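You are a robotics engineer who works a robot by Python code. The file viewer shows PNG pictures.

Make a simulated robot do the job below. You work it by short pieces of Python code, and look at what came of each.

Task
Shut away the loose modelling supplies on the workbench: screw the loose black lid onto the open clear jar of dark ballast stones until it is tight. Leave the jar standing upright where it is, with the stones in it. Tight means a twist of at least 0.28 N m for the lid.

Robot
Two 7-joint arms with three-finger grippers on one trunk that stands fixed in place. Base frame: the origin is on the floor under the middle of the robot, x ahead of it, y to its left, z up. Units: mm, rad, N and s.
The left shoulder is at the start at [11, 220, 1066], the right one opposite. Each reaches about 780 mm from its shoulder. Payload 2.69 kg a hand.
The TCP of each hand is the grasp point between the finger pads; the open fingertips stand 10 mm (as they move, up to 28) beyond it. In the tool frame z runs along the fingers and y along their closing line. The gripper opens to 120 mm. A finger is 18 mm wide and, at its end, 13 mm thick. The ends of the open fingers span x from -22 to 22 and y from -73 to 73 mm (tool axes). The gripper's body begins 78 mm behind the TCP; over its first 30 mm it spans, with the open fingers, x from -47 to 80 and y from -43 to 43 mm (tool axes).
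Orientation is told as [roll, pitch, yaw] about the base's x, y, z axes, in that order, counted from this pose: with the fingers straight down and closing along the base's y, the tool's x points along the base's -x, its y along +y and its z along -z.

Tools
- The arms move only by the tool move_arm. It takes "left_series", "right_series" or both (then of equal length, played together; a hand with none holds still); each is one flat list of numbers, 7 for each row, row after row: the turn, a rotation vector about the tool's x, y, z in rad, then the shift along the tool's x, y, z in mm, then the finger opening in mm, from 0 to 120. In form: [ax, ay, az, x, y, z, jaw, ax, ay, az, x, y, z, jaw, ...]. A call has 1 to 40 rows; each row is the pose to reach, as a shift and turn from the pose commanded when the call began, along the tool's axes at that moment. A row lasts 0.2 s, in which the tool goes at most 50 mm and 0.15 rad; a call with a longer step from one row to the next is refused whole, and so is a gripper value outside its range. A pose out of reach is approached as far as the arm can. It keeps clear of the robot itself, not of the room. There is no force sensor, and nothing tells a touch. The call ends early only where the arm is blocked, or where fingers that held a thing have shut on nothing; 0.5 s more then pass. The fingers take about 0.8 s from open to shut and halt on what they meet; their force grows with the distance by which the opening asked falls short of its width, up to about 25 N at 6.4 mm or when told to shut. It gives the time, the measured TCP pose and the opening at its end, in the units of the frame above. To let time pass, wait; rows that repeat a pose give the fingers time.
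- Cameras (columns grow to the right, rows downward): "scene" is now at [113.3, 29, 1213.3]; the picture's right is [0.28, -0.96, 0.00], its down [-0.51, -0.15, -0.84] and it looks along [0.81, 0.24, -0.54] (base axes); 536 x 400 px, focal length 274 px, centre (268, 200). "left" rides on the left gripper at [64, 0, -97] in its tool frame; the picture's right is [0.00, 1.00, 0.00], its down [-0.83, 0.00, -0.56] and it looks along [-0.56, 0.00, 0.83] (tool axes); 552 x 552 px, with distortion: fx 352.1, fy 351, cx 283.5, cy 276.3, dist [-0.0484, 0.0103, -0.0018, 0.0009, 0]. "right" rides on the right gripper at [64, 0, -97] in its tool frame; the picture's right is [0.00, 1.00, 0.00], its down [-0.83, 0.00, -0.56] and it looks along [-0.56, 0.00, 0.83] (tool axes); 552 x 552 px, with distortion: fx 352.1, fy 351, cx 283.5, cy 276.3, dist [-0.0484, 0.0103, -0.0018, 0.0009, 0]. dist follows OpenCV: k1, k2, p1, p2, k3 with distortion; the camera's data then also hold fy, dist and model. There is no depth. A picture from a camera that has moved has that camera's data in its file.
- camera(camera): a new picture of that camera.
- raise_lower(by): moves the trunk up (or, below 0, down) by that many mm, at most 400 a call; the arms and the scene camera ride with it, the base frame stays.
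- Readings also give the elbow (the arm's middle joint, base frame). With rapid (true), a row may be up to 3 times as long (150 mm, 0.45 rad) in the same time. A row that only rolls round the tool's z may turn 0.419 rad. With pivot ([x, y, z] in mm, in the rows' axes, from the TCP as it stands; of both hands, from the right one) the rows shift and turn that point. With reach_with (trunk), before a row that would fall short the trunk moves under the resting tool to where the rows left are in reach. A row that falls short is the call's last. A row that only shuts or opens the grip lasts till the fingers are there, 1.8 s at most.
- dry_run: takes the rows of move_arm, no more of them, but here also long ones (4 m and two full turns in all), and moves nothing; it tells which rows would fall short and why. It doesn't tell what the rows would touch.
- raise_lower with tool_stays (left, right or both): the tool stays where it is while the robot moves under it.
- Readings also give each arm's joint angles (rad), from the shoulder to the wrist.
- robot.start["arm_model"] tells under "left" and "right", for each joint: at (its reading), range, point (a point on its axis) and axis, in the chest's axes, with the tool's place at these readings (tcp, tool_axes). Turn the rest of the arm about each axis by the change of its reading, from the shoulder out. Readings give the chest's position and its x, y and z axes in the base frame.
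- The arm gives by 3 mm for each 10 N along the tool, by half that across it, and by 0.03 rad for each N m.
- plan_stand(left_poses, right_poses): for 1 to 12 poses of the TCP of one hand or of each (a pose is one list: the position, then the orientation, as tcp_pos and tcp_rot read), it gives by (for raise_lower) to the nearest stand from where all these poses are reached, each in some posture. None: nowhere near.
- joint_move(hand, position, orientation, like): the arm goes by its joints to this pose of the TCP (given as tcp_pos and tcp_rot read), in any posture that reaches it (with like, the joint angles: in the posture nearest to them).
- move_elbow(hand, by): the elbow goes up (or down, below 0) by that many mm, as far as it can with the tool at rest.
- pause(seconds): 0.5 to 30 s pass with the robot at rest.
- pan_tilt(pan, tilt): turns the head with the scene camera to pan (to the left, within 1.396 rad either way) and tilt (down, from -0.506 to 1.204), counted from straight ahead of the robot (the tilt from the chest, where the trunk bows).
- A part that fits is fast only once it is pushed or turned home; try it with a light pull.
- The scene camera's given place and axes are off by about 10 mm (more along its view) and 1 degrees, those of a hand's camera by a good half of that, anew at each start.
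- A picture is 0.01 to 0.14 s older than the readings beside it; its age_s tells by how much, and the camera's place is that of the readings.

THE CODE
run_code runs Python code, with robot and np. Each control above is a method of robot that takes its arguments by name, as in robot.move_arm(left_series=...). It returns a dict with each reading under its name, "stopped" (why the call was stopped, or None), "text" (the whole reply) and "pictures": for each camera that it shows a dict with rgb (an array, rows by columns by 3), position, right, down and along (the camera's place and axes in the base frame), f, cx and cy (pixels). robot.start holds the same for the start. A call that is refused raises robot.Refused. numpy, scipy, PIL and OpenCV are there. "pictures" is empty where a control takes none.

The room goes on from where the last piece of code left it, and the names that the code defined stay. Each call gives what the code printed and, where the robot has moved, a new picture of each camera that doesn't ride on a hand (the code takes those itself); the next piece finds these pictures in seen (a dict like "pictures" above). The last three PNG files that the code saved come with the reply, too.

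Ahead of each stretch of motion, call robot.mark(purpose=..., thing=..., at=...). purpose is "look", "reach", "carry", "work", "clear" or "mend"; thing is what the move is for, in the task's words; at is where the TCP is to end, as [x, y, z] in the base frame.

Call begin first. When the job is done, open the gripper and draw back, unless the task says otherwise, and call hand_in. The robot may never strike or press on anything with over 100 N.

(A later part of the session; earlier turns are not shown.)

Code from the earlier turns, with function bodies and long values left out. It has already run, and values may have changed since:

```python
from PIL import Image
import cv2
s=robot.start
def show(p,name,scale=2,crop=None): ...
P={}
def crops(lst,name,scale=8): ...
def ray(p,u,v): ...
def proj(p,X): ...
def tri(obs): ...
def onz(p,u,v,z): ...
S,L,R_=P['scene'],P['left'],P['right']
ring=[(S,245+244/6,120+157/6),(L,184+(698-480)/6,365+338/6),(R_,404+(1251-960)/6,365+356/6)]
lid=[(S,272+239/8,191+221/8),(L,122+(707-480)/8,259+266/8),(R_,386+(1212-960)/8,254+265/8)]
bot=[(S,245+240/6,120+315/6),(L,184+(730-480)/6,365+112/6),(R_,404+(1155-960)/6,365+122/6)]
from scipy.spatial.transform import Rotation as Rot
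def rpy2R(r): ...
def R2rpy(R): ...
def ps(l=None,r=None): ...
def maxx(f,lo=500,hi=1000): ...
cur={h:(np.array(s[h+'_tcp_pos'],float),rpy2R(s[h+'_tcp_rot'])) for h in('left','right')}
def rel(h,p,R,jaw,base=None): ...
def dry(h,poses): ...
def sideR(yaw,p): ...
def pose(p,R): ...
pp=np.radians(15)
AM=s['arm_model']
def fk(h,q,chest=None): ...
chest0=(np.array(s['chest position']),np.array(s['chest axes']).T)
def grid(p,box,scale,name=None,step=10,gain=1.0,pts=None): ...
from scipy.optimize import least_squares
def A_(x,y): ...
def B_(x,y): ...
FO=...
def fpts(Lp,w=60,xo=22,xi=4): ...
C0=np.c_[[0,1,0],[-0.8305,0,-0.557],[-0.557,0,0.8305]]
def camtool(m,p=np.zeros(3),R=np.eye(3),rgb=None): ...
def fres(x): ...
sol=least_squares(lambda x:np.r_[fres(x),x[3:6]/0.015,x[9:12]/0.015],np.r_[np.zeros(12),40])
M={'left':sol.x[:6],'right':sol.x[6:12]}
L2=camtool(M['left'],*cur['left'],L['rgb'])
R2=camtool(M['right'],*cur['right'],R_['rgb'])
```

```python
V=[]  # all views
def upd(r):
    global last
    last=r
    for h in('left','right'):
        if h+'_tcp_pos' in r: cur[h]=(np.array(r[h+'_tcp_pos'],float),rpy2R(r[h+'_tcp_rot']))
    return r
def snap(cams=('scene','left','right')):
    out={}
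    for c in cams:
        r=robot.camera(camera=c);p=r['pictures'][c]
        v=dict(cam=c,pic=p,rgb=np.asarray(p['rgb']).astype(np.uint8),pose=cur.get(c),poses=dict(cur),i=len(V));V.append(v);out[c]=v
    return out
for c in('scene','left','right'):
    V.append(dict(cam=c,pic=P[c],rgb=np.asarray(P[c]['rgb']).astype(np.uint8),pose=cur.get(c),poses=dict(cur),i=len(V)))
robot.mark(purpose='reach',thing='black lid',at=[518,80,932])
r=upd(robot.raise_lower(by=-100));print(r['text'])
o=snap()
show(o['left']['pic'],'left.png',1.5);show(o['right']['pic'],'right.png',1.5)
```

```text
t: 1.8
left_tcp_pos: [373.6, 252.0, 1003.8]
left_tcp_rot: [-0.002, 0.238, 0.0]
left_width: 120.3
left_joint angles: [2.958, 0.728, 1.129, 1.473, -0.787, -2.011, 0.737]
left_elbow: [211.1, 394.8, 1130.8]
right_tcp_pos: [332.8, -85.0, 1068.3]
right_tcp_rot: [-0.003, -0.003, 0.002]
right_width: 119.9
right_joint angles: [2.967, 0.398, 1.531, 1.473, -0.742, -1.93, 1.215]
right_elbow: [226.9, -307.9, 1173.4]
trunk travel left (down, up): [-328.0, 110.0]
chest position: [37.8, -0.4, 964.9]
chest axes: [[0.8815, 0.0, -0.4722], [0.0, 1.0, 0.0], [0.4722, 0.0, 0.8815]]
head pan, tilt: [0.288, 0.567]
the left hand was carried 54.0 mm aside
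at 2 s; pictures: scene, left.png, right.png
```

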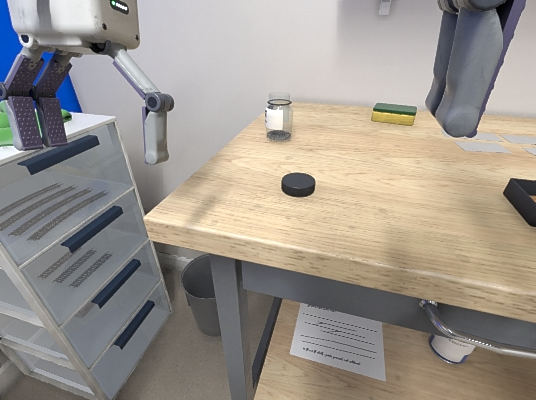

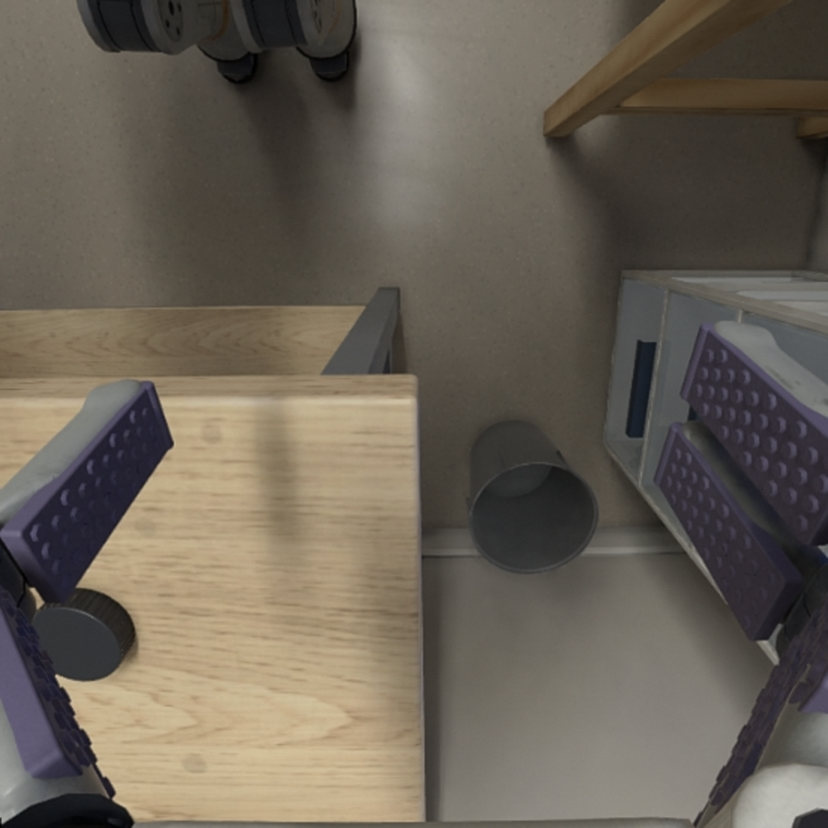

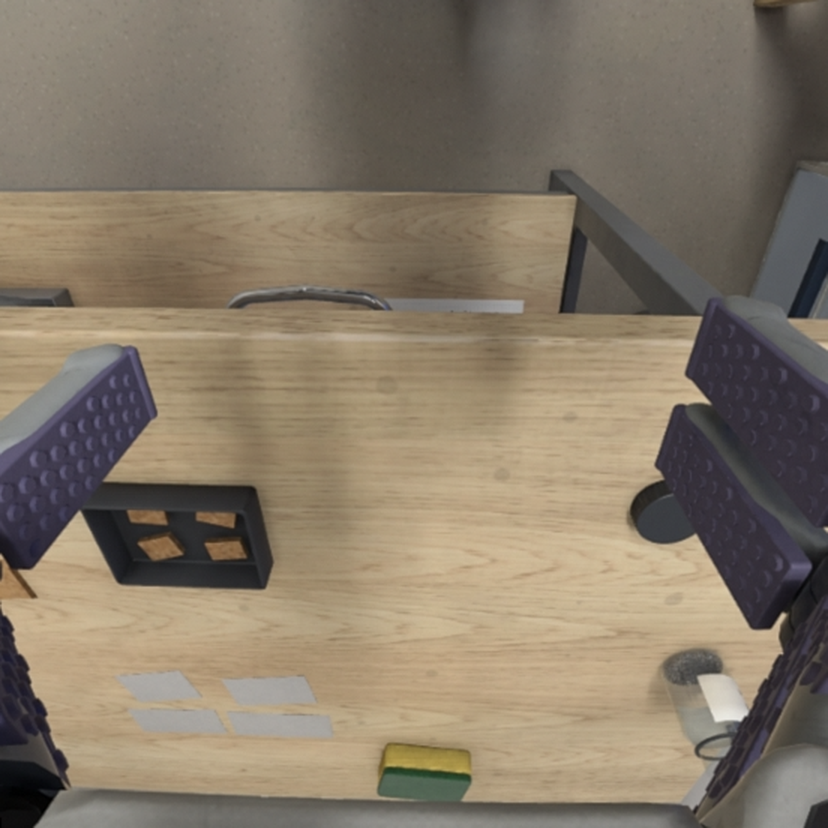

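```python
M['scene']=np.zeros(6)
M['left']=np.array([-1,0,2.5,0,0,0.]);M['right']=np.array([-6,2,4,0,0,0.])
ZT=900.
def cam(v,Mx=None):
    m=(Mx or M)[v['cam']]
    if v['cam']=='scene':
        p=v['pic'];C=np.c_[p['right'],p['down'],p['along']];C2=C@Rot.from_rotvec(m[3:]).as_matrix()
        return dict(f=p['f'],cx=p['cx']-.5,cy=p['cy']-.5,position=np.array(p['position'])+C@m[:3],right=C2[:,0],down=C2[:,1],along=C2[:,2],rgb=v['rgb'])
    return camtool(m,*v['pose'],v['rgb'])
X0,X1,Y0,Y1=405,900,-330,240
gx,gy=np.meshgrid(np.arange(X0,X1),np.arange(Y0,Y1),indexing='ij')
def ortho(v):
    c=cam(v);X=np.c_[gx.ravel(),gy.ravel(),np.full(gx.size,ZT)]
    uv=proj(c,X).reshape(*gx.shape,2).astype(np.float32)
    D=X-c['position'];front=((D@c['along'])/np.linalg.norm(D,axis=1)>0.55).reshape(gx.shape)
    im=cv2.remap(v['rgb'],uv[...,0],uv[...,1],cv2.INTER_CUBIC)
    f=im.astype(float);mask=(f[...,0]>1.13*f[...,2])&(f[...,0]>90)&(f[...,1]>0.72*f[...,0])&front
    g=np.log(f[...,1:].mean(2)+5).astype(np.float32);g=cv2.GaussianBlur(g,(0,0),1.3)-cv2.GaussianBlur(g,(0,0),6)
    return im,g,cv2.erode(mask.astype(np.uint8),np.ones((9,9)))>0
def matches(views,sr=14,hw=22,step=24,thr=0.6):
    O={v['i']:ortho(v) for v in views};out=[]
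    for a in views:
        for b in views:
            if b['i']<=a['i']: continue
            _,ga,ma=O[a['i']];_,gb,mb=O[b['i']];pa=[];pb=[]
            for i in range(hw+sr,gx.shape[0]-hw-sr,step):
                for j in range(hw+sr,gx.shape[1]-hw-sr,step):
                    if ma[i-hw:i+hw+1,j-hw:j+hw+1].mean()<.99 or mb[i-hw:i+hw+1,j-hw:j+hw+1].mean()<.99: continue
                    c=cv2.matchTemplate(gb[i-hw-sr:i+hw+sr+1,j-hw-sr:j+hw+sr+1],ga[i-hw:i+hw+1,j-hw:j+hw+1],cv2.TM_CCOEFF_NORMED)
                    k,l=np.unravel_index(c.argmax(),c.shape)
                    if c[k,l]<thr or k in(0,2*sr) or l in(0,2*sr): continue
                    dk=.5*(c[k-1,l]-c[k+1,l])/(c[k-1,l]-2*c[k,l]+c[k+1,l]);dl=.5*(c[k,l-1]-c[k,l+1])/(c[k,l-1]-2*c[k,l]+c[k,l+1])
                    pa.append([X0+i,Y0+j,ZT]);pb.append([X0+i+k+dk-sr,Y0+j+l+dl-sr,ZT])
            if len(pa)>2: out.append((a,b,proj(cam(a),pa),proj(cam(b),pb)))
    return out
def rays(p,uv):
    uv=np.asarray(uv,float).reshape(-1,2)
    if 'dist' in p:
        K=np.array([[p['f'],0,p['cx']],[0,p['fy'],p['cy']],[0,0,1]]);xy=cv2.undistortPoints(uv[:,None],K,np.array(p['dist']))[:,0]
    else: xy=(uv-[p['cx'],p['cy']])/p['f']
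    return p['along']+xy[:,:1]*p['right']+xy[:,1:]*p['down']
def onzs(p,uv,z):
    d=rays(p,uv);return p['position']+d*((z-p['position'][2])/d[:,2:])
def BA(ms):
    global ZT
    def un(x): return dict(left=x[:6],right=x[6:12],scene=x[12:18])
    def res(x,parts=False):
        Mx=un(x);r=[]
        for a,b,ua,ub in ms:
            ca,cb=cam(a,Mx),cam(b,Mx)
            r.append(((onzs(ca,ua,x[18])-onzs(cb,ub,x[18]))[:,:2]).ravel()/max(1,np.sqrt(len(ua)/8)))
        fr=fres(np.r_[x[:12],x[19]])/2.0
        pri=np.r_[x[:3]/5,x[3:6]/.01,x[6:9]/5,x[9:12]/.01,x[12:15]/10,x[15:18]/.017]
        if parts: return r,fr
        return np.r_[np.concatenate(r)/.6,fr,pri]
    so=least_squares(res,np.r_[M['left'],M['right'],M['scene'],ZT,47],loss='soft_l1',x_scale=np.r_[[1,1,1,.003,.003,.003]*3,1,1])
    M.update(un(so.x));ZT=so.x[18];r,fr=res(so.x,True)
    sd=np.sqrt(np.diag(np.linalg.inv(so.jac.T@so.jac)))
    print(M,'ZT',ZT,'+-',sd[18],'pad',so.x[19],'finger rms',np.std(fr*2))
    print([(a['i'],b['i'],len(ua),round(float(np.median(abs(q))*max(1,np.sqrt(len(ua)/8))),2)) for (a,b,ua,ub),q in zip(ms,r)])
ms=matches(V,sr=20);BA(ms);ms=matches(V,sr=6);BA(ms)
Image.fromarray(np.vstack([np.hstack([ortho(v)[0][::-1,::-1] for v in V[k:k+3]]) for k in(0,3)])).save('ortho.png')
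grid(V[3]['pic'],(245,80,335,205),9,'jar.png')
```

```text
{'left': array([ 2.116,  1.796,  7.636, -0.004,  0.001,  0.008]), 'right': array([-3.29 ,  3.001,  6.364, -0.007, -0.006, -0.012]), 'scene': array([0.539, 4.257, 1.063, 0.003, 0.011, 0.003])} ZT 895.7475666571175 +- 0.7000966167299516 pad 45.79057867936739 finger rms 3.0162653296268562
[(0, 1, 127, 0.25), (0, 2, 213, 0.47), (0, 3, 230, 0.4), (0, 4, 26, 0.18), (0, 5, 207, 0.33), (1, 2, 102, 0.46), (1, 3, 126, 0.32), (1, 4, 28, 0.21), (1, 5, 98, 0.38), (2, 3, 187, 0.33), (2, 4, 4, 0.44), (2, 5, 224, 0.51), (3, 4, 28, 0.17), (3, 5, 187, 0.41), (4, 5, 3, 0.74)]
{'left': array([ 2.126,  1.702,  7.677, -0.004,  0.001,  0.008]), 'right': array([-3.418,  3.136,  6.51 , -0.007, -0.006, -0.012]), 'scene': array([0.597, 4.407, 1.278, 0.004, 0.011, 0.003])} ZT 895.5260071169301 +- 0.6567714632217397 pad 45.739689909487886 finger rms 2.90405847977276
[(0, 1, 147, 0.25), (0, 2, 231, 0.49), (0, 3, 249, 0.38), (0, 4, 32, 0.16), (0, 5, 227, 0.3), (1, 2, 106, 0.46), (1, 3, 134, 0.32), (1, 4, 34, 0.14), (1, 5, 100, 0.35), (2, 3, 201, 0.36), (2, 4, 3, 0.66), (2, 5, 235, 0.47), (3, 4, 35, 0.24), (3, 5, 198, 0.34), (4, 5, 4, 0.88)]
at 2 s; pictures: ortho.png, jar.png
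```

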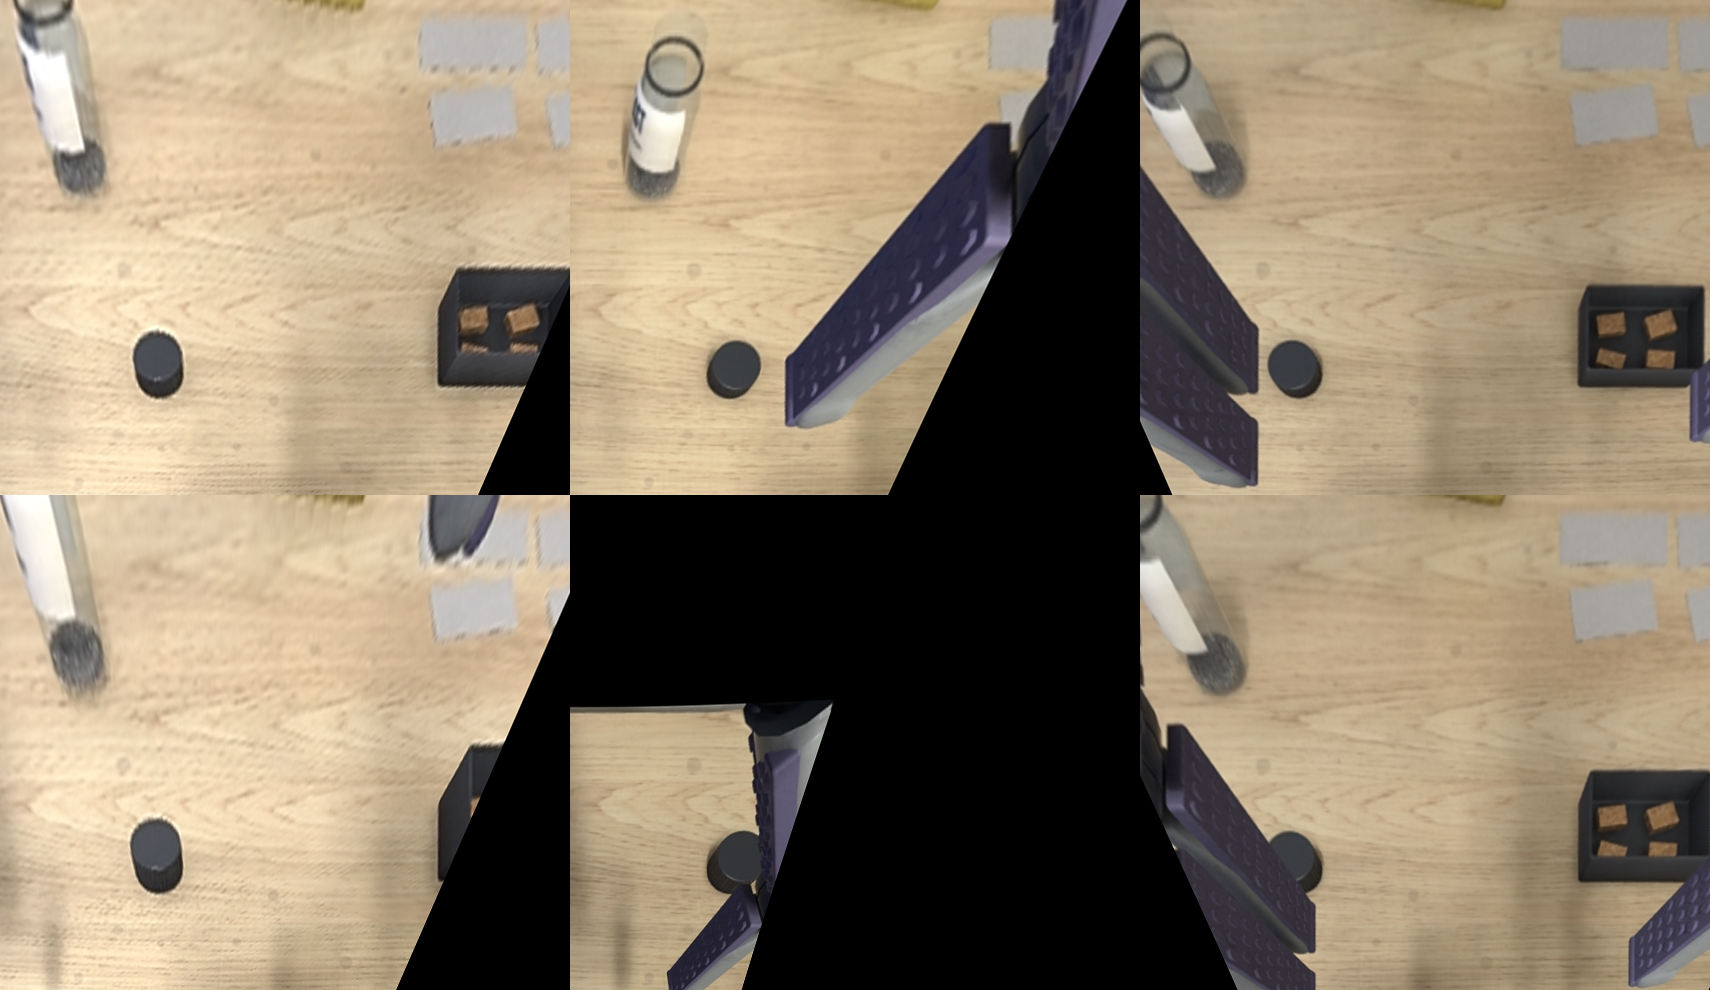

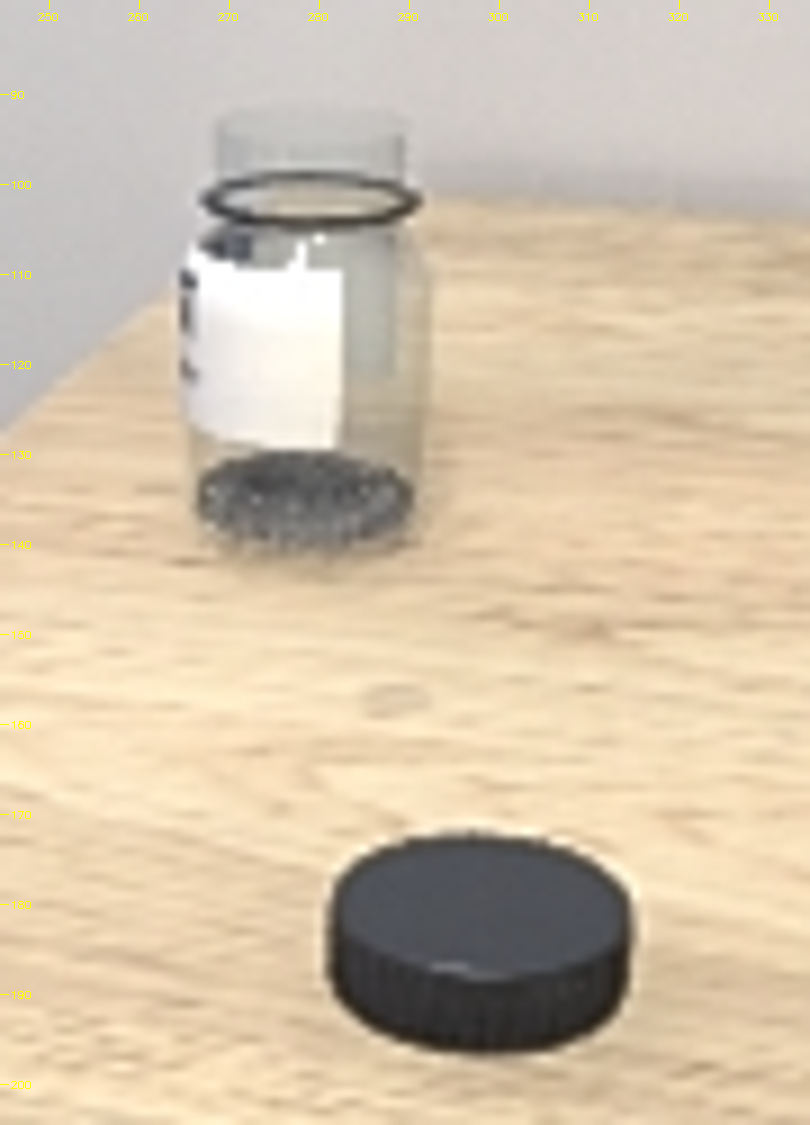

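```python
FP=np.array([10,46,60,60,9,22,4.])  # tip z, pad length, half gap at tip, at base, half width, outer, inner
def fpts2(f):
    z,Lp,w,wb,hw,xo,xi=f;b=z-Lp
    return np.array([[hw,-w,z],[-hw,-w,z],[hw,-wb,b],[-hw,-wb,b],[xo,w,z],[xi,w,z],[-xi,w,z],[-xo,w,z],[xi,wb,b],[-xi,wb,b],[-xo,wb,b]],float)
def BA(ms,quiet=False):
    global ZT,FP
    def un(x): return dict(left=x[:6],right=x[6:12],scene=x[12:18])
    def res(x,parts=False):
        Mx=un(x);r=[];cs={}
        for a,b,ua,ub in ms:
            for v in(a,b):
                if v['i'] not in cs: cs[v['i']]=cam(v,Mx)
            r.append(((onzs(cs[a['i']],ua,x[18])-onzs(cs[b['i']],ub,x[18]))[:,:2]).ravel()/max(1,np.sqrt(len(ua)/6)))
        fr=[]
        for h in('left','right'):
            uv=proj(camtool(Mx[h]),fpts2(x[19:]));fr+=[uv[k]-o for k,o in enumerate(FO[h]) if o is not None]
        fr=np.concatenate(fr)
        pri=np.r_[x[:3]/4,x[3:6]/.01,x[6:9]/4,x[9:12]/.01,x[12:15]/8,x[15:18]/.017,(x[19:]-[10,46,60,60,9,22,4])/[3,10,.7,2,.7,.7,.7]]
        if parts: return r,fr
        return np.r_[np.concatenate(r)/.8,fr/.8,pri]
    so=least_squares(res,np.r_[M['left'],M['right'],M['scene'],ZT,FP],loss='soft_l1',x_scale=np.r_[[1,1,1,.003,.003,.003]*3,np.ones(8)])
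    M.update(un(so.x));ZT=so.x[18];FP=so.x[19:];r,fr=res(so.x,True)
    sd=np.sqrt(np.diag(np.linalg.inv(so.jac.T@so.jac)))
    print(M,'\nZT',ZT,'+-',sd[18],'FP',FP,'finger rms',np.std(fr))
    if not quiet: print([(a['i'],b['i'],len(ua),round(float(np.median(abs(q))*max(1,np.sqrt(len(ua)/6))),2)) for (a,b,ua,ub),q in zip(ms,r)])
BA(ms)
def circ(c,r,n=72,R=np.eye(3)):
    a=np.linspace(0,2*np.pi,n,endpoint=False);return np.array(c)+np.c_[r*np.cos(a),r*np.sin(a),0*a]@R.T
from scipy.ndimage import map_coordinates
def edgepts(v,poly,rng=4,dark=110):
    g=v['rgb'][...,0].astype(float);c=poly.mean(0);out=[]
    for q in poly:
        n=(q-c)/np.linalg.norm(q-c);t=np.arange(-rng,rng+.01,.1);pts=q+t[:,None]*n
        pr=map_coordinates(g,[pts[:,1],pts[:,0]],order=1)
        if pr[0]<dark and pr[-1]>pr[0]+70:
            d=np.convolve(np.gradient(pr),np.hanning(21),'same');out.append(pts[d.argmax()])
    return np.array(out)
def hull(c,x):
    uv=proj(c,np.r_[circ([x[0],x[1],ZT],x[2]),circ([x[0],x[1],ZT+x[3]],x[2])]).astype(np.float32);return cv2.convexHull(uv)[:,0]
def fitlid(views,x,rng=4):
    for it in range(2):
        E=[edgepts(v,hull(cam(v),x).astype(float),rng) for v in views]
        f=lambda x:np.concatenate([[cv2.pointPolygonTest(H,(float(a),float(b)),True) for a,b in e] for H,e in zip([hull(cam(v),x) for v in views],E)])
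        so=least_squares(f,x,loss='soft_l1',f_scale=.5,diff_step=[2e-4,1e-3,4e-3,6e-3]);x=so.x
    print('lid',x,'rms',np.std(so.fun),[len(e) for e in E]);return x
LID=fitlid([V[i] for i in(0,1,2,3,4)],np.array([522,82,24,15.]),6)
print('ring',tri([(cam(V[i]),ring[i][1]-.5,ring[i][2]-.5) for i in range(3)]+[(cam(V[3]),279.1,101.7)]))
RING=tri([(cam(V[i]),ring[i][1]-.5,ring[i][2]-.5) for i in range(3)]+[(cam(V[3]),279.1,101.7)])[0]
def jarpts(c,J,zr): return [proj(c,circ([J[0],J[1],z],r,40)) for z,r in((ZT+2,28),(zr-12,28),(zr,23),(zr+17,20.5))]
Image.fromarray(np.hstack([grid(V[i]['pic'],(u-30,v-40,u+30,v+40),8,pts=jarpts(cam(V[i]),RING,RING[2])) for i,u,v in((3,279,118),(1,224,405),(2,444,405))])).save('jar.png')
```

```text
{'left': array([ 0.099,  1.058,  7.782, -0.003,  0.003,  0.007]), 'right': array([-6.344,  3.834,  8.699, -0.007, -0.007, -0.013]), 'scene': array([1.652, 4.388, 4.36 , 0.003, 0.01 , 0.002])} 
ZT 894.0394878558084 +- 2.2375409204434638 FP [ 6.702 43.233 56.674 58.408  8.439 20.889  3.74 ] finger rms 0.7095613276580134
[(0, 1, 147, 0.25), (0, 2, 231, 0.5), (0, 3, 249, 0.4), (0, 4, 32, 0.17), (0, 5, 227, 0.36), (1, 2, 106, 0.6), (1, 3, 134, 0.28), (1, 4, 34, 0.21), (1, 5, 100, 0.42), (2, 3, 201, 0.44), (2, 4, 3, 0.72), (2, 5, 235, 0.59), (3, 4, 35, 0.31), (3, 5, 198, 0.34), (4, 5, 4, 0.99)]
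lid [526.33   79.75   23.165  14.862] rms 0.4163858479236323 [74, 74, 74, 74, 42]
ring (array([723.2, 157.8, 966.9]), [0.5, 0.3, 0.4, 0.1])
at 2 s; pictures: jar.png
```

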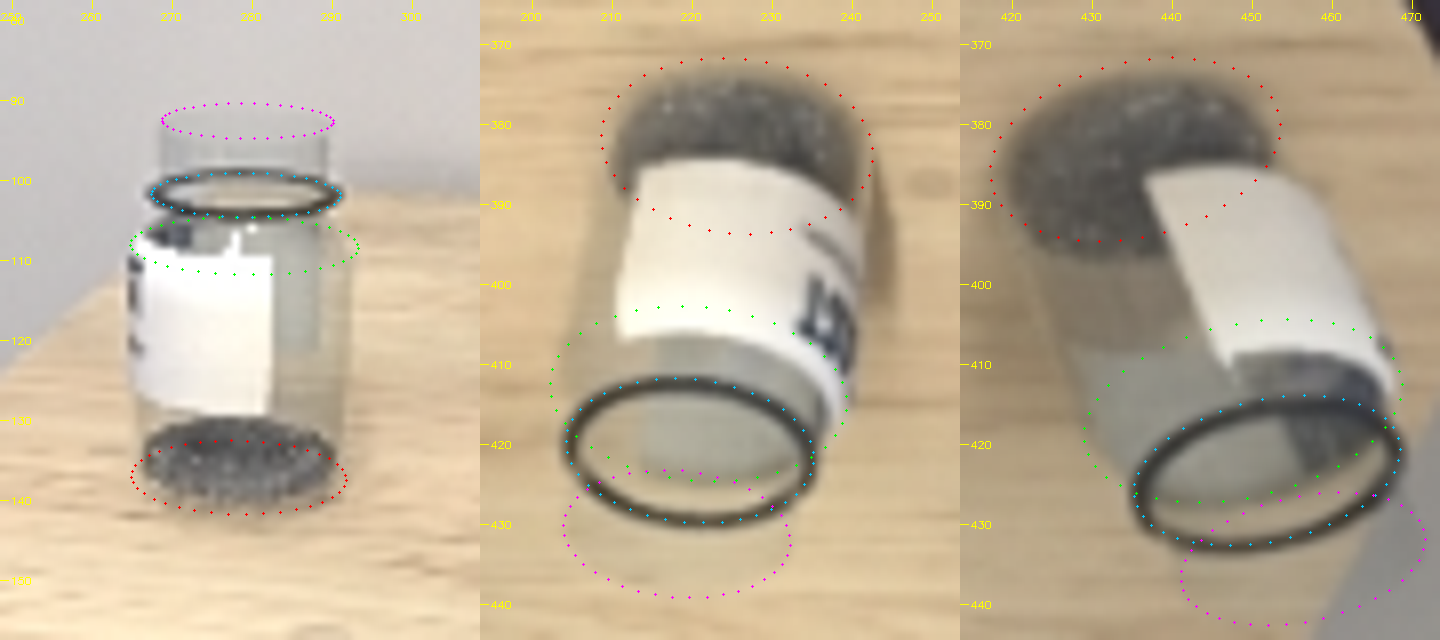

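```python
def chest(): return (np.array(last['chest position']),np.array(last['chest axes']).T)
def ik(h,p,R,q0,w=0.02,elz=None):
    rg=np.array(AM[h]['range']);ch=chest()
    def f(q):
        a,b,pts=fk(h,q,ch);r=np.r_[(a-p)/10,Rot.from_matrix(R.T@b).as_rotvec()*20,w*(q-q0)]
        return r if elz is None else np.r_[r,(pts[3,2]-elz)/300]
    so=least_squares(f,np.clip(q0,rg[:,0]+.011,rg[:,1]-.011),bounds=(rg[:,0]+.01,rg[:,1]-.01))
    a,b,pts=fk(h,so.x,ch);return so.x,round(float(np.linalg.norm(so.fun[:6])*10),1),pts[3].round(),pts[5].round()
qL=np.array(last['left_joint angles']);qR=np.array(last['right_joint angles'])
for p,yaw in (([524,80,990],1.5),([524,80,926],1.5),([480,120,1030],1.5),([480,120,997],1.5),([460,120,1030],1.5),([500,140,1030],1.5),([500,140,1060],1.5),([500,160,1060],1.5),([480,220,1030],1.5)):
    print('L',p,*ik('left',np.array(p,float),rpy2R([0,0,yaw]),qL))
def interp(p0,Ra,p1,rv,n): return [(p0+(p1-p0)*t,Ra@Rot.from_rotvec(rv*t).as_matrix()) for t in np.linspace(0,1,n+1)[1:]]
Rj=sideR(0.55,pp);J=np.array([721,158,930.])
rv=Rot.from_matrix(cur['right'][1].T@Rj).as_rotvec();print(rv,np.linalg.norm(rv))
for rv_ in (rv,rv*(1-2*np.pi/np.linalg.norm(rv))):
    q=qR
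    for p,R in interp(*cur['right'],np.array([600,20,1000.]),rv_,8)+[(J-12*Rj[:,2],Rj),(np.array([490,130,933.]),sideR(.7,pp)),(np.array([490,130,933.]),sideR(1.0,pp))]:
        o=ik('right',p,R,q);q=o[0];print('R',p.round(),R[:,2].round(2),*o)
    print()
```

```text
L [524, 80, 990] [ 2.729 -0.018  0.972  0.605 -0.727 -1.824  2.024] 0.0 [ 294.  191. 1122.] [ 524.   80. 1210.]
L [524, 80, 926] [ 2.73   0.085  0.911  0.941 -0.711 -1.579  2.126] 0.0 [ 295.  222. 1123.] [ 524.   80. 1146.]
L [480, 120, 1030] [ 2.937  0.165  0.923  0.925 -0.647 -1.799  2.075] 0.0 [ 255.  245. 1168.] [ 480.  120. 1250.]
L [480, 120, 997] [ 2.938  0.213  0.895  1.087 -0.649 -1.677  2.119] 0.0 [ 254.  260. 1166.] [ 480.  120. 1217.]
L [460, 120, 1030] [ 2.957  0.245  1.022  1.072 -0.705 -1.789  2.176] 0.0 [ 247.  267. 1171.] [ 460.  120. 1250.]
L [500, 140, 1030] [ 2.869  0.155  0.937  0.781 -0.707 -1.856  1.989] 0.0 [ 269.  242. 1154.] [ 500.  140. 1250.]
L [500, 140, 1060] [ 2.847  0.044  0.888  0.505 -0.675 -1.997  1.879] 0.0 [ 275.  211. 1149.] [ 500.  140. 1280.]
L [500, 160, 1060] [ 2.848  0.112  0.956  0.559 -0.754 -1.997  1.879] 0.0 [ 273.  229. 1150.] [ 500.  160. 1280.]
L [480, 220, 1030] [ 2.957  0.399  0.92   1.016 -0.784 -1.835  1.948] 0.0 [ 242.  312. 1161.] [ 480.  220. 1250.]
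[-1.624  0.461  2.121] 2.7111900414433885
R [ 366.  -72. 1060.] [-0.03  0.2  -0.98] [ 2.906  0.449  1.489  1.419 -0.712 -1.776  1.382] 0.0 [ 240. -322. 1159.] [ 372. -117. 1275.]
R [ 400.  -59. 1051.] [-0.    0.4  -0.92] [ 2.85   0.517  1.453  1.425 -0.691 -1.578  1.567] 0.0 [ 246. -340. 1142.] [ 400. -147. 1253.]
R [ 433.  -46. 1043.] [ 0.08  0.57 -0.82] [ 2.803  0.592  1.414  1.484 -0.688 -1.336  1.769] 0.0 [ 248. -360. 1126.] [ 416. -171. 1223.]
R [ 466.  -32. 1034.] [ 0.2   0.69 -0.7 ] [ 2.774  0.656  1.357  1.577 -0.715 -1.049  2.   ] 0.0 [ 247. -376. 1113.] [ 422. -184. 1188.]
R [ 500.  -19. 1026.] [ 0.36  0.74 -0.57] [ 2.784  0.681  1.247  1.682 -0.78  -0.72   2.286] 0.0 [ 244. -383. 1109.] [ 421. -183. 1150.]
R [ 533.   -6. 1017.] [ 0.53  0.73 -0.44] [ 2.915  0.596  0.97   1.77  -0.802 -0.31   2.624] 0.0 [ 235. -365. 1136.] [ 417. -167. 1114.]
R [ 567.    7. 1009.] [ 0.69  0.65 -0.33] [2.957 0.448 0.823 1.81  0.735 0.149 1.434] 0.0 [ 240. -328. 1155.] [ 415. -135. 1082.]
R [ 600.   20. 1000.] [ 0.82  0.5  -0.26] [2.761 0.401 1.019 1.771 0.601 0.521 1.731] 0.0 [ 277. -312. 1123.] [ 419.  -91. 1057.]
R [711. 152. 933.] [ 0.82  0.5  -0.26] [ 2.396 -0.243  0.863  0.74   1.036  0.211  1.404] 0.0 [ 324. -130. 1029.] [530.  41. 990.]
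R [490. 130. 933.] [ 0.74  0.62 -0.26] [2.526 0.237 1.245 2.015 0.391 0.896 1.831] 0.0 [ 318. -263. 1077.] [327.  -7. 990.]
R [490. 130. 933.] [ 0.52  0.81 -0.26] [2.486 0.376 1.219 1.937 0.283 0.427 1.728] 0.0 [ 315. -303. 1062.] [375. -49. 990.]

R [ 366.  -72. 1060.] [ 0.12 -0.25 -0.96] [ 2.957  0.219  1.486  1.389 -0.939 -1.997  0.817] 5.4 [ 239. -256. 1180.] [ 338.  -21. 1269.]
R [ 400.  -59. 1051.] [ 0.31 -0.42 -0.85] [ 2.957  0.086  1.437  1.382 -1.162 -1.997  0.438] 3.7 [ 241. -218. 1181.] [ 331.   31. 1238.]
R [ 433.  -46. 1043.] [ 0.53 -0.48 -0.7 ] [ 2.957  0.021  1.391  1.475 -1.389 -1.922  0.12 ] 0.0 [ 242. -199. 1180.] [ 316.   60. 1197.]
R [ 466.  -32. 1034.] [ 0.74 -0.42 -0.53] [ 2.957  0.027  1.327  1.645 -1.62  -1.768 -0.139] 0.0 [ 243. -201. 1179.] [ 304.   61. 1150.]
R [ 500.  -19. 1026.] [ 0.89 -0.26 -0.37] [ 2.953  0.082  1.236  1.822 -1.881 -1.563 -0.373] 0.0 [ 247. -218. 1177.] [ 303.   37. 1107.]
R [ 533.   -6. 1017.] [ 0.96 -0.01 -0.26] [ 2.939  0.174  1.114  1.943 -2.177 -1.295 -0.612] 0.0 [ 251. -246. 1171.] [ 321.   -3. 1075.]
R [ 567.    7. 1009.] [ 0.94  0.26 -0.22] [ 2.909  0.279  0.984  1.942 -2.466 -0.932 -0.88 ] 0.0 [ 257. -278. 1160.] [ 359.  -50. 1058.]
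R [ 600.   20. 1000.] [ 0.82  0.5  -0.26] [ 2.878  0.321  0.856  1.771 -2.672 -0.446 -1.14 ] 0.0 [ 263. -292. 1149.] [ 419.  -91. 1057.]
R [711. 152. 933.] [ 0.82  0.5  -0.26] [ 2.489 -0.351  0.511  0.74  -2.365 -0.086 -1.097] 0.0 [ 310. -108. 1044.] [530.  41. 990.]
R [490. 130. 933.] [ 0.74  0.62 -0.26] [ 2.816  0.092  0.967  2.016 -2.852 -0.78  -0.874] 0.0 [ 279. -224. 1144.] [327.  -7. 990.]
R [490. 130. 933.] [ 0.52  0.81 -0.26] [ 2.481  0.377  1.224  1.937 -2.852 -0.429 -1.425] 0.0 [ 316. -303. 1061.] [375. -49. 990.]
at 2 s; pictures: none, as the robot has not moved
```

```python
cmd={h:cur[h] for h in cur};jaw={'left':120.,'right':120.}
def ease(n,a=0.2):
    t=(np.arange(n)+.5)/n;v=np.minimum(1,np.minimum(t,1-t)/a+.15);return np.cumsum(v)/v.sum()
def bez(P_,t):
    P_=[np.array(p,float) for p in P_]
    while len(P_)>1: P_=[a+(b-a)*t for a,b in zip(P_,P_[1:])]
    return P_[0]
def path(h,p1,R1,j1,n,via=(),start=None,rot_end=1.0,a=0.2):
    p0,Ra,j0=start or (*cmd[h],jaw[h]);rv=Rot.from_matrix(Ra.T@R1).as_rotvec()
    return [(bez([p0,*via,p1],t),Ra@Rot.from_rotvec(rv*min(1,t/rot_end)).as_matrix(),j0+(j1-j0)*min(1,t/.8)) for t in ease(n,a)]
def series(**paths): return {h+'_series':sum([rel(h,p,R,j,cmd[h]) for p,R,j in pa],[]) for h,pa in paths.items()}
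def test(**paths):
    try: print(robot.dry_run(**series(**paths))['text'])
    except robot.Refused as e: print('REF',e)
def err(h): return (cur[h][0]-cmd[h][0]).round(1),Rot.from_matrix(cur[h][1]@cmd[h][1].T).as_rotvec().round(4)
def go(verbose=True,**paths):
    r=upd(robot.move_arm(**series(**paths)))
    for h,pa in paths.items(): cmd[h]=(pa[-1][0],pa[-1][1]);jaw[h]=pa[-1][2]
    if verbose or r['stopped']: print(r['text']);print('stopped',r['stopped'],'errL',*err('left'),'errR',*err('right'))
    return r
YL=2.15
pl=path('left',[524,80,975],rpy2R([0,0,YL]),76,23)
pr=path('right',[510,-90,1005],sideR(0.55,pp),92,23)
test(left=pl,right=pr)
Rj=sideR(0.55,pp)
more=[(np.array([650,112,945.]),Rj,92),(J-12*Rj[:,2],Rj,92),(np.array([484,160,940.]),sideR(1.0,pp),92)]
test(left=pl+[(np.array([490,175,1035.]),rpy2R([0,0,YL]),76)]*3,right=pr+more)
q=qR
for p,R,j in pr[1::2]+pr[-1:]+more:
    o=ik('right',p,R,q);q=o[0];print('R',p.round(),*o)
print(V[3]['pic']['position'])
```

```text
right hand would fall short: row 18, 19, 20, 21, 22, 23 (row 18: joint 1, 7 at its end (1 is at the shoulder); short by 7.0 mm and 0.105 rad; another posture of the arm reaches the last pose; with reach_with the robot looks for a place from which the rows are in reach)
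right hand would fall short: row 18, 19, 20, 21, 22, 23, 24, 25, 26 (row 18: joint 1, 7 at its end (1 is at the shoulder); short by 7.0 mm and 0.105 rad; another posture of the arm reaches the last pose; with reach_with the robot looks for a place from which the rows are in reach)
R [ 339.  -85. 1066.] [ 2.954  0.426  1.519  1.466 -0.728 -1.89   1.266] 0.0 [ 231. -315. 1170.] [ 342.  -98. 1286.]
R [ 354.  -86. 1061.] [ 2.926  0.498  1.494  1.479 -0.701 -1.789  1.387] 0.0 [ 232. -335. 1159.] [ 360. -128. 1277.]
R [ 372.  -86. 1054.] [ 2.896  0.598  1.464  1.523 -0.678 -1.64   1.542] 0.0 [ 230. -361. 1143.] [ 375. -165. 1260.]
R [ 390.  -87. 1048.] [ 2.872  0.702  1.433  1.595 -0.67  -1.467  1.703] 0.0 [ 224. -387. 1127.] [ 381. -198. 1238.]
R [ 408.  -87. 1041.] [ 2.856  0.806  1.396  1.691 -0.683 -1.271  1.876] 0.0 [ 215. -411. 1110.] [ 381. -224. 1212.]
R [ 426.  -88. 1035.] [ 2.852  0.901  1.344  1.802 -0.726 -1.055  2.074] 0.0 [ 203. -432. 1095.] [ 375. -243. 1183.]
R [ 444.  -88. 1029.] [ 2.872  0.975  1.265  1.92  -0.816 -0.821  2.319] 0.0 [ 190. -446. 1084.] [ 364. -252. 1153.]
R [ 462.  -89. 1022.] [ 2.944  1.007  1.121  2.037 -0.991 -0.572  2.663] 0.0 [ 178. -453. 1084.] [ 352. -251. 1124.]
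R [ 480.  -89. 1016.] [ 2.957  1.008  1.025  2.073 -1.177 -0.396  2.992] 14.4 [ 177. -454. 1083.] [ 356. -252. 1099.]
R [ 497.  -90. 1010.] [ 2.957  0.976  0.899  2.027 -1.045 -0.213  2.992] 43.5 [ 183. -449. 1086.] [ 376. -261. 1075.]
R [ 508.  -90. 1006.] [ 2.957  0.931  0.805  2.012 -0.933 -0.055  2.992] 58.8 [ 190. -442. 1091.] [ 387. -261. 1054.]
R [ 510.  -90. 1005.] [ 2.957  0.917  0.782  2.012 -0.903 -0.011  2.992] 61.8 [ 192. -440. 1093.] [ 389. -260. 1049.]
R [650. 112. 945.] [ 2.838 -0.269  0.459  1.361 -0.007  0.345  2.992] 0.0 [ 271. -131. 1131.] [ 469.    1. 1002.]
R [711. 152. 933.] [ 2.51  -0.391  0.396  0.74   0.32   0.059  2.624] 0.0 [ 306.  -99. 1047.] [530.  41. 990.]
R [484. 160. 940.] [ 2.783  0.131  0.928  1.886 -0.166  0.435  2.522] 0.0 [ 286. -236. 1135.] [369. -19. 997.]
[ 183.4   29.  1097.4]
at 2 s; pictures: scene
```

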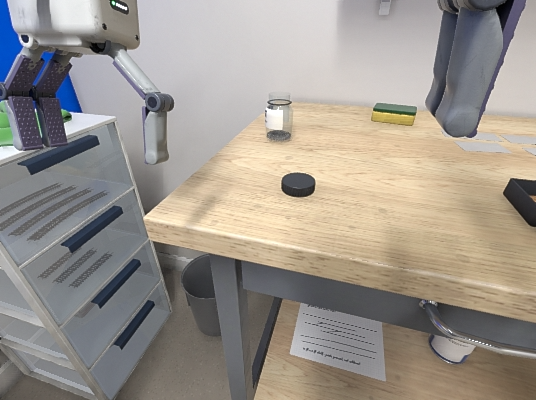

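```python
ppre=np.array([520,-75,1010.]);Rpre=sideR(0.45,np.radians(18))
o=ik('right',ppre,Rpre,np.array([2.6,0.45,1.1,2.0,0.7,0.7,1.6]));print(o);qT=o[0]
pr=[]
for t in ease(23):
    p,R,pts=fk('right',qR+(qT-qR)*t,chest());print(p.round(),R[:,2].round(2),end=' | ')
    pr.append((p+(1-t)*(cur['right'][0]-fk('right',qR,chest())[0]),R,120+(92-120)*min(1,t/.8)))
print(max(np.linalg.norm(Rot.from_matrix(a[1].T@b[1]).as_rotvec()) for a,b in zip(pr,pr[1:])))
test(left=pl,right=pr);test(right=pr+more)
pr2=[(cur['right'][0]+(ppre-cur['right'][0])*t,R,j) for t,(p,R,j) in zip(ease(23),pr)]
test(left=pl,right=pr2);test(right=pr2+more+more[1::-1])
```

```text
(array([2.882, 0.787, 1.106, 2.193, 0.819, 0.76 , 1.493]), 0.0, array([ 217., -409., 1110.]), array([ 331., -166., 1078.]))
[ 331.  -79. 1065.] [-0.01  0.03 -1.  ] | [ 328.  -67. 1061.] [-0.02  0.09 -1.  ] | [ 324.  -50. 1058.] [-0.05  0.18 -0.98] | [ 318.  -27. 1056.] [-0.09  0.3  -0.95] | [ 312.   -4. 1057.] [-0.13  0.42 -0.9 ] | [ 307.   18. 1062.] [-0.17  0.53 -0.83] | [ 304.   37. 1070.] [-0.19  0.64 -0.75] | [ 304.   54. 1080.] [-0.19  0.74 -0.65] | [ 309.   68. 1092.] [-0.18  0.82 -0.55] | [ 317.   79. 1104.] [-0.15  0.88 -0.44] | [ 329.   86. 1116.] [-0.09  0.94 -0.34] | [ 345.   89. 1126.] [-0.02  0.97 -0.25] | [ 365.   88. 1133.] [ 0.07  0.98 -0.16] | [ 387.   82. 1136.] [ 0.17  0.98 -0.1 ] | [ 411.   73. 1134.] [ 0.29  0.96 -0.06] | [ 436.   59. 1127.] [ 0.4   0.91 -0.04] | [ 459.   41. 1115.] [ 0.52  0.85 -0.04] | [ 481.   19. 1098.] [ 0.63  0.78 -0.07] | [ 499.   -6. 1076.] [ 0.72  0.68 -0.12] | [ 511.  -31. 1052.] [ 0.79  0.58 -0.19] | [ 517.  -52. 1032.] [ 0.83  0.5  -0.24] | [ 519.  -67. 1018.] [ 0.85  0.45 -0.29] | [ 520.  -75. 1010.] [ 0.86  0.41 -0.31] | 0.17337420003810733
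every row is in reach
every row is in reach
every row is in reach
every row is in reach
at 2 s; pictures: scene
```

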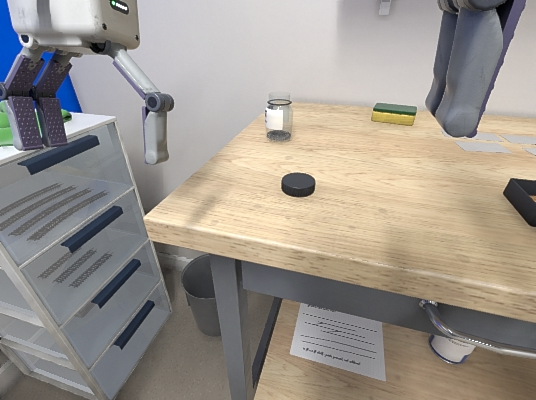

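```python
n=28
pl=path('left',[524,80,975],rpy2R([0,0,YL]),76,n)
pr2=[(cur['right'][0]+(ppre-cur['right'][0])*t,fk('right',qR+(qT-qR)*t,chest())[1],120+(92-120)*min(1,t/.8)) for t in ease(n)]
pr2=[(p,Rot.from_matrix(R).as_matrix(),j) for p,R,j in pr2]
t_=robot.dry_run(**series(left=pl,right=pr2))['text'];print(t_)
if t_.startswith('every'):
    robot.mark(purpose='reach',thing='black lid',at=[524,80,975])
    go(left=pl,right=pr2)
    o=snap();show(o['left']['pic'],'left.png',2);show(o['right']['pic'],'right.png',2)
```

```text
every row is in reach
t: 7.9
left_tcp_pos: [523.9, 79.3, 971.9]
left_tcp_rot: [0.004, -0.002, 2.148]
left_width: 75.4
left_joint angles: [2.798, -0.044, 0.71, 0.714, -0.482, -1.7, 2.63]
left_elbow: [289.0, 191.7, 1136.8]
right_tcp_pos: [520.4, -73.9, 1007.8]
right_tcp_rot: [-0.005, 1.257, -2.702]
right_width: 92.3
right_joint angles: [2.951, 0.757, 1.021, 2.199, 0.789, 0.724, 1.571]
right_elbow: [208.6, -403.4, 1125.5]
left joints allow a turn about the tool's z of: [5.76, -0.524]
right joints allow a turn about the tool's z of: [2.269, -4.538]
trunk travel left (down, up): [-328.0, 110.0]
chest position: [38.0, -0.6, 964.7]
chest axes: [[0.8811, 0.0, -0.473], [0.0, 1.0, 0.0], [0.473, 0.0, 0.8811]]
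head pan, tilt: [0.288, 0.567]
stopped None errL [-0.1 -0.7 -3.1] [-0.001  0.004 -0.002] errR [ 0.4  1.1 -2.2] [ 0.002  0.    -0.006]
at 8 s; pictures: scene, left.png, right.png
```

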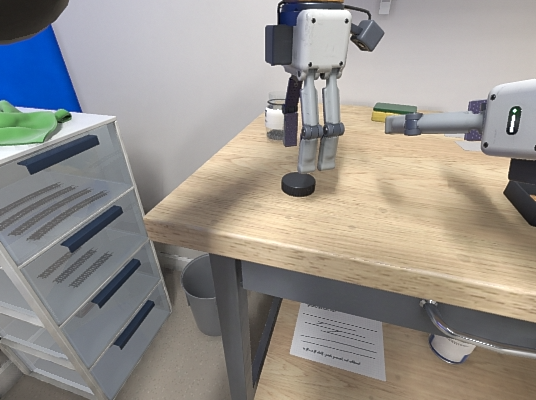

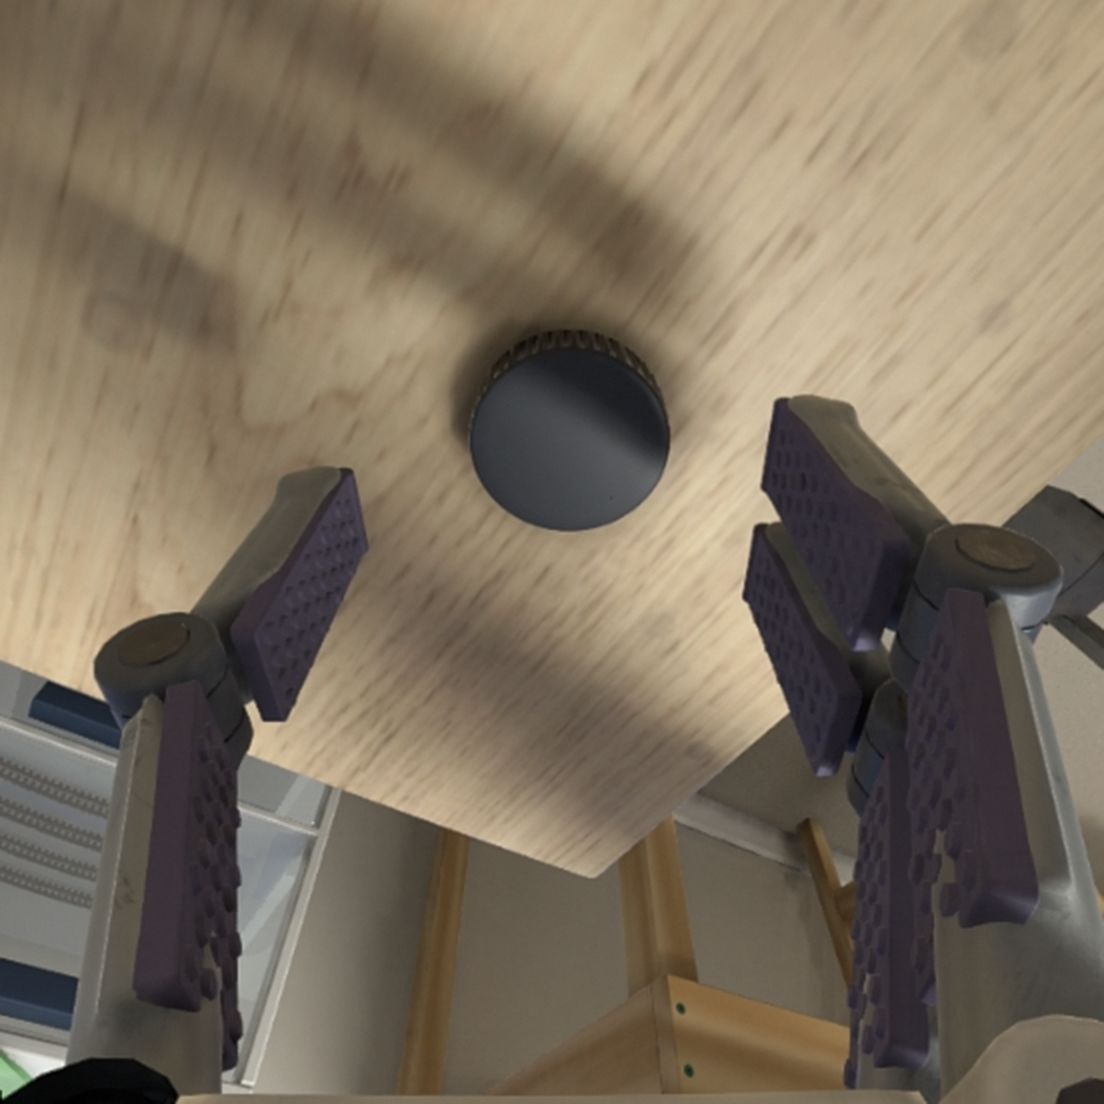

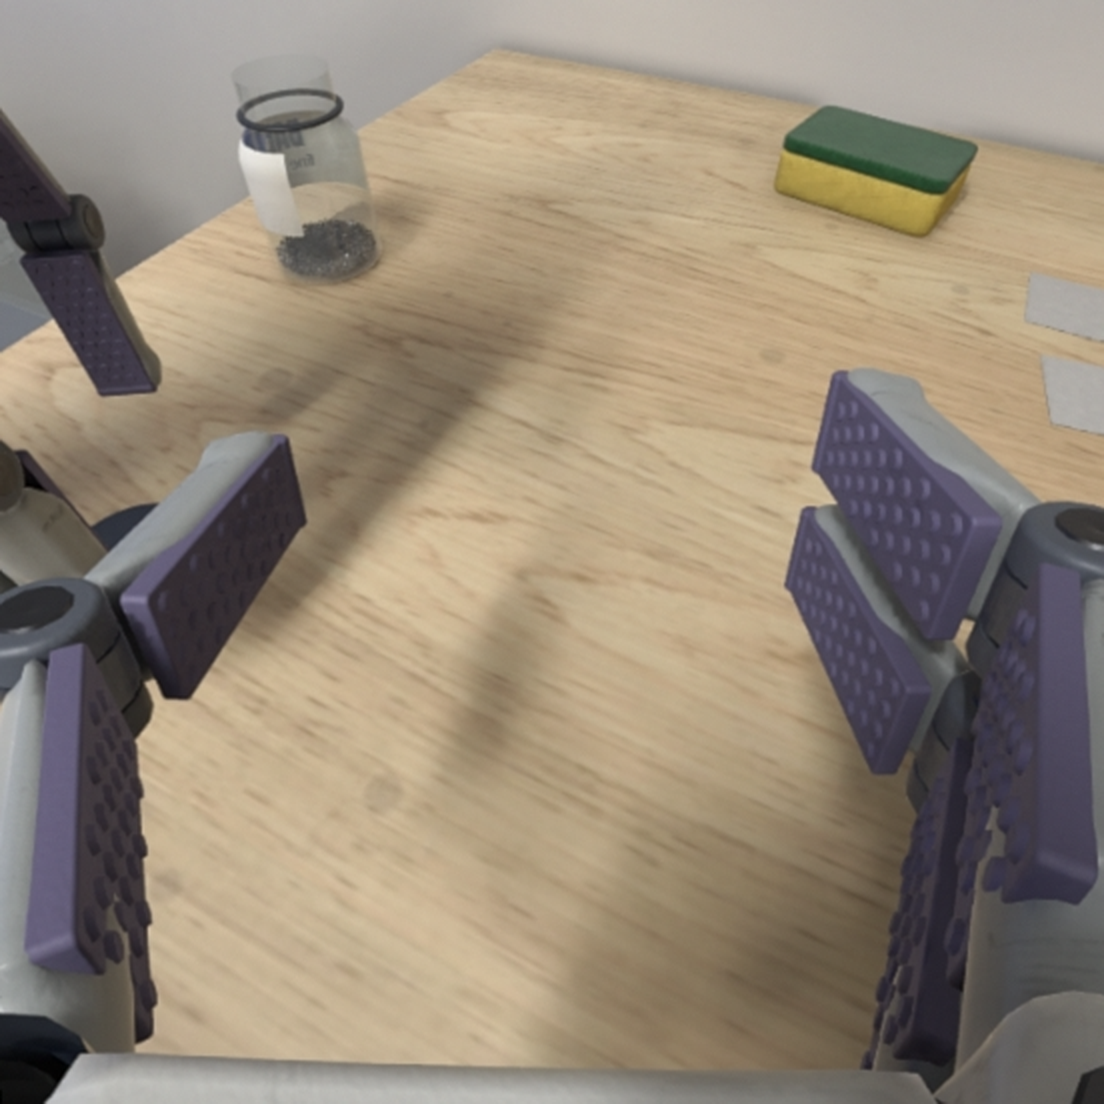

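```python
for h in('left','right'):
    p,R,_=fk(h,last[h+'_joint angles'],chest());print(h,p,cur[h][0],Rot.from_matrix(R@cur[h][1].T).as_rotvec())
ms=matches(V,sr=12,step=20,thr=.55);BA(ms,True);ms=matches(V,sr=5,step=20,thr=.55);BA(ms)
print('ring',tri([(cam(V[i]),ring[i][1]-.5,ring[i][2]-.5) for i in range(3)]+[(cam(V[3]),279.1,101.7),(cam(V[8]),144.8,54.6)]))
LID=fitlid([V[i] for i in(0,1,2,3,4)],LID,5)
a=grid(V[7]['pic'],(100,150,470,400),4,'a.png',step=20,gain=1.5,pts=[proj(cam(V[7]),circ([LID[0],LID[1],ZT+dz],LID[2])) for dz in(0,LID[3])])
grid(V[6]['pic'],(250,0,536,210),5,'b.png',step=20)
grid(V[8]['pic'],(40,0,520,400),3,'c.png',step=20,gain=1.3);
```

```text
left [523.997  78.078 971.816] [523.9  79.3 971.9] [ 0.001 -0.     0.   ]
right [ 519.577  -75.03  1007.516] [ 520.4  -73.9 1007.8] [0.    0.001 0.001]
{'left': array([ 4.368,  0.998,  4.59 , -0.003,  0.003,  0.007]), 'right': array([-2.477,  3.285,  4.7  , -0.007, -0.002, -0.015]), 'scene': array([ 0.638,  1.729, -1.565,  0.002,  0.007,  0.002])} 
ZT 899.7747660588722 +- 0.309785679984795 FP [ 9.707 46.205 60.499 62.216  9.077 22.312  3.917] finger rms 1.1483928952014038
{'left': array([ 4.073,  1.012,  4.708, -0.003,  0.003,  0.007]), 'right': array([-2.553,  3.083,  4.553, -0.006, -0.002, -0.015]), 'scene': array([ 0.657,  1.485, -1.736,  0.002,  0.007,  0.002])} 
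ZT 899.93876238732 +- 0.31101594910662445 FP [ 9.464 46.083 60.289 61.978  9.061 22.261  3.883] finger rms 1.3441143152962765
[(0, 1, 209, 0.36), (0, 2, 334, 0.54), (0, 3, 352, 0.37), (0, 4, 43, 0.49), (0, 5, 327, 0.68), (0, 6, 218, 0.27), (0, 7, 16, 0.29), (0, 8, 188, 0.29), (1, 2, 159, 0.92), (1, 3, 204, 0.36), (1, 4, 44, 0.82), (1, 5, 154, 0.54), (1, 6, 102, 0.48), (1, 7, 16, 0.31), (1, 8, 139, 0.24), (2, 3, 299, 0.74), (2, 4, 4, 0.21), (2, 5, 344, 0.91), (2, 6, 181, 0.53), (2, 7, 3, 1.29), (2, 8, 203, 0.62), (3, 4, 44, 0.64), (3, 5, 294, 0.57), (3, 6, 220, 0.31), (3, 7, 13, 0.3), (3, 8, 178, 0.41), (4, 5, 5, 1.25), (4, 6, 32, 0.39), (4, 7, 11, 0.82), (5, 6, 168, 0.69), (5, 7, 3, 0.17), (5, 8, 202, 0.85), (6, 7, 16, 0.47), (6, 8, 85, 0.27)]
ring (array([716.2, 158.7, 972.2]), [0.2, 0.7, 0.9, 0.1, 0.5])
lid [520.881  80.907  23.262  14.372] rms 0.4450873111388519 [74, 74, 74, 74, 43]
at 8 s; pictures: a.png, b.png, c.png
```

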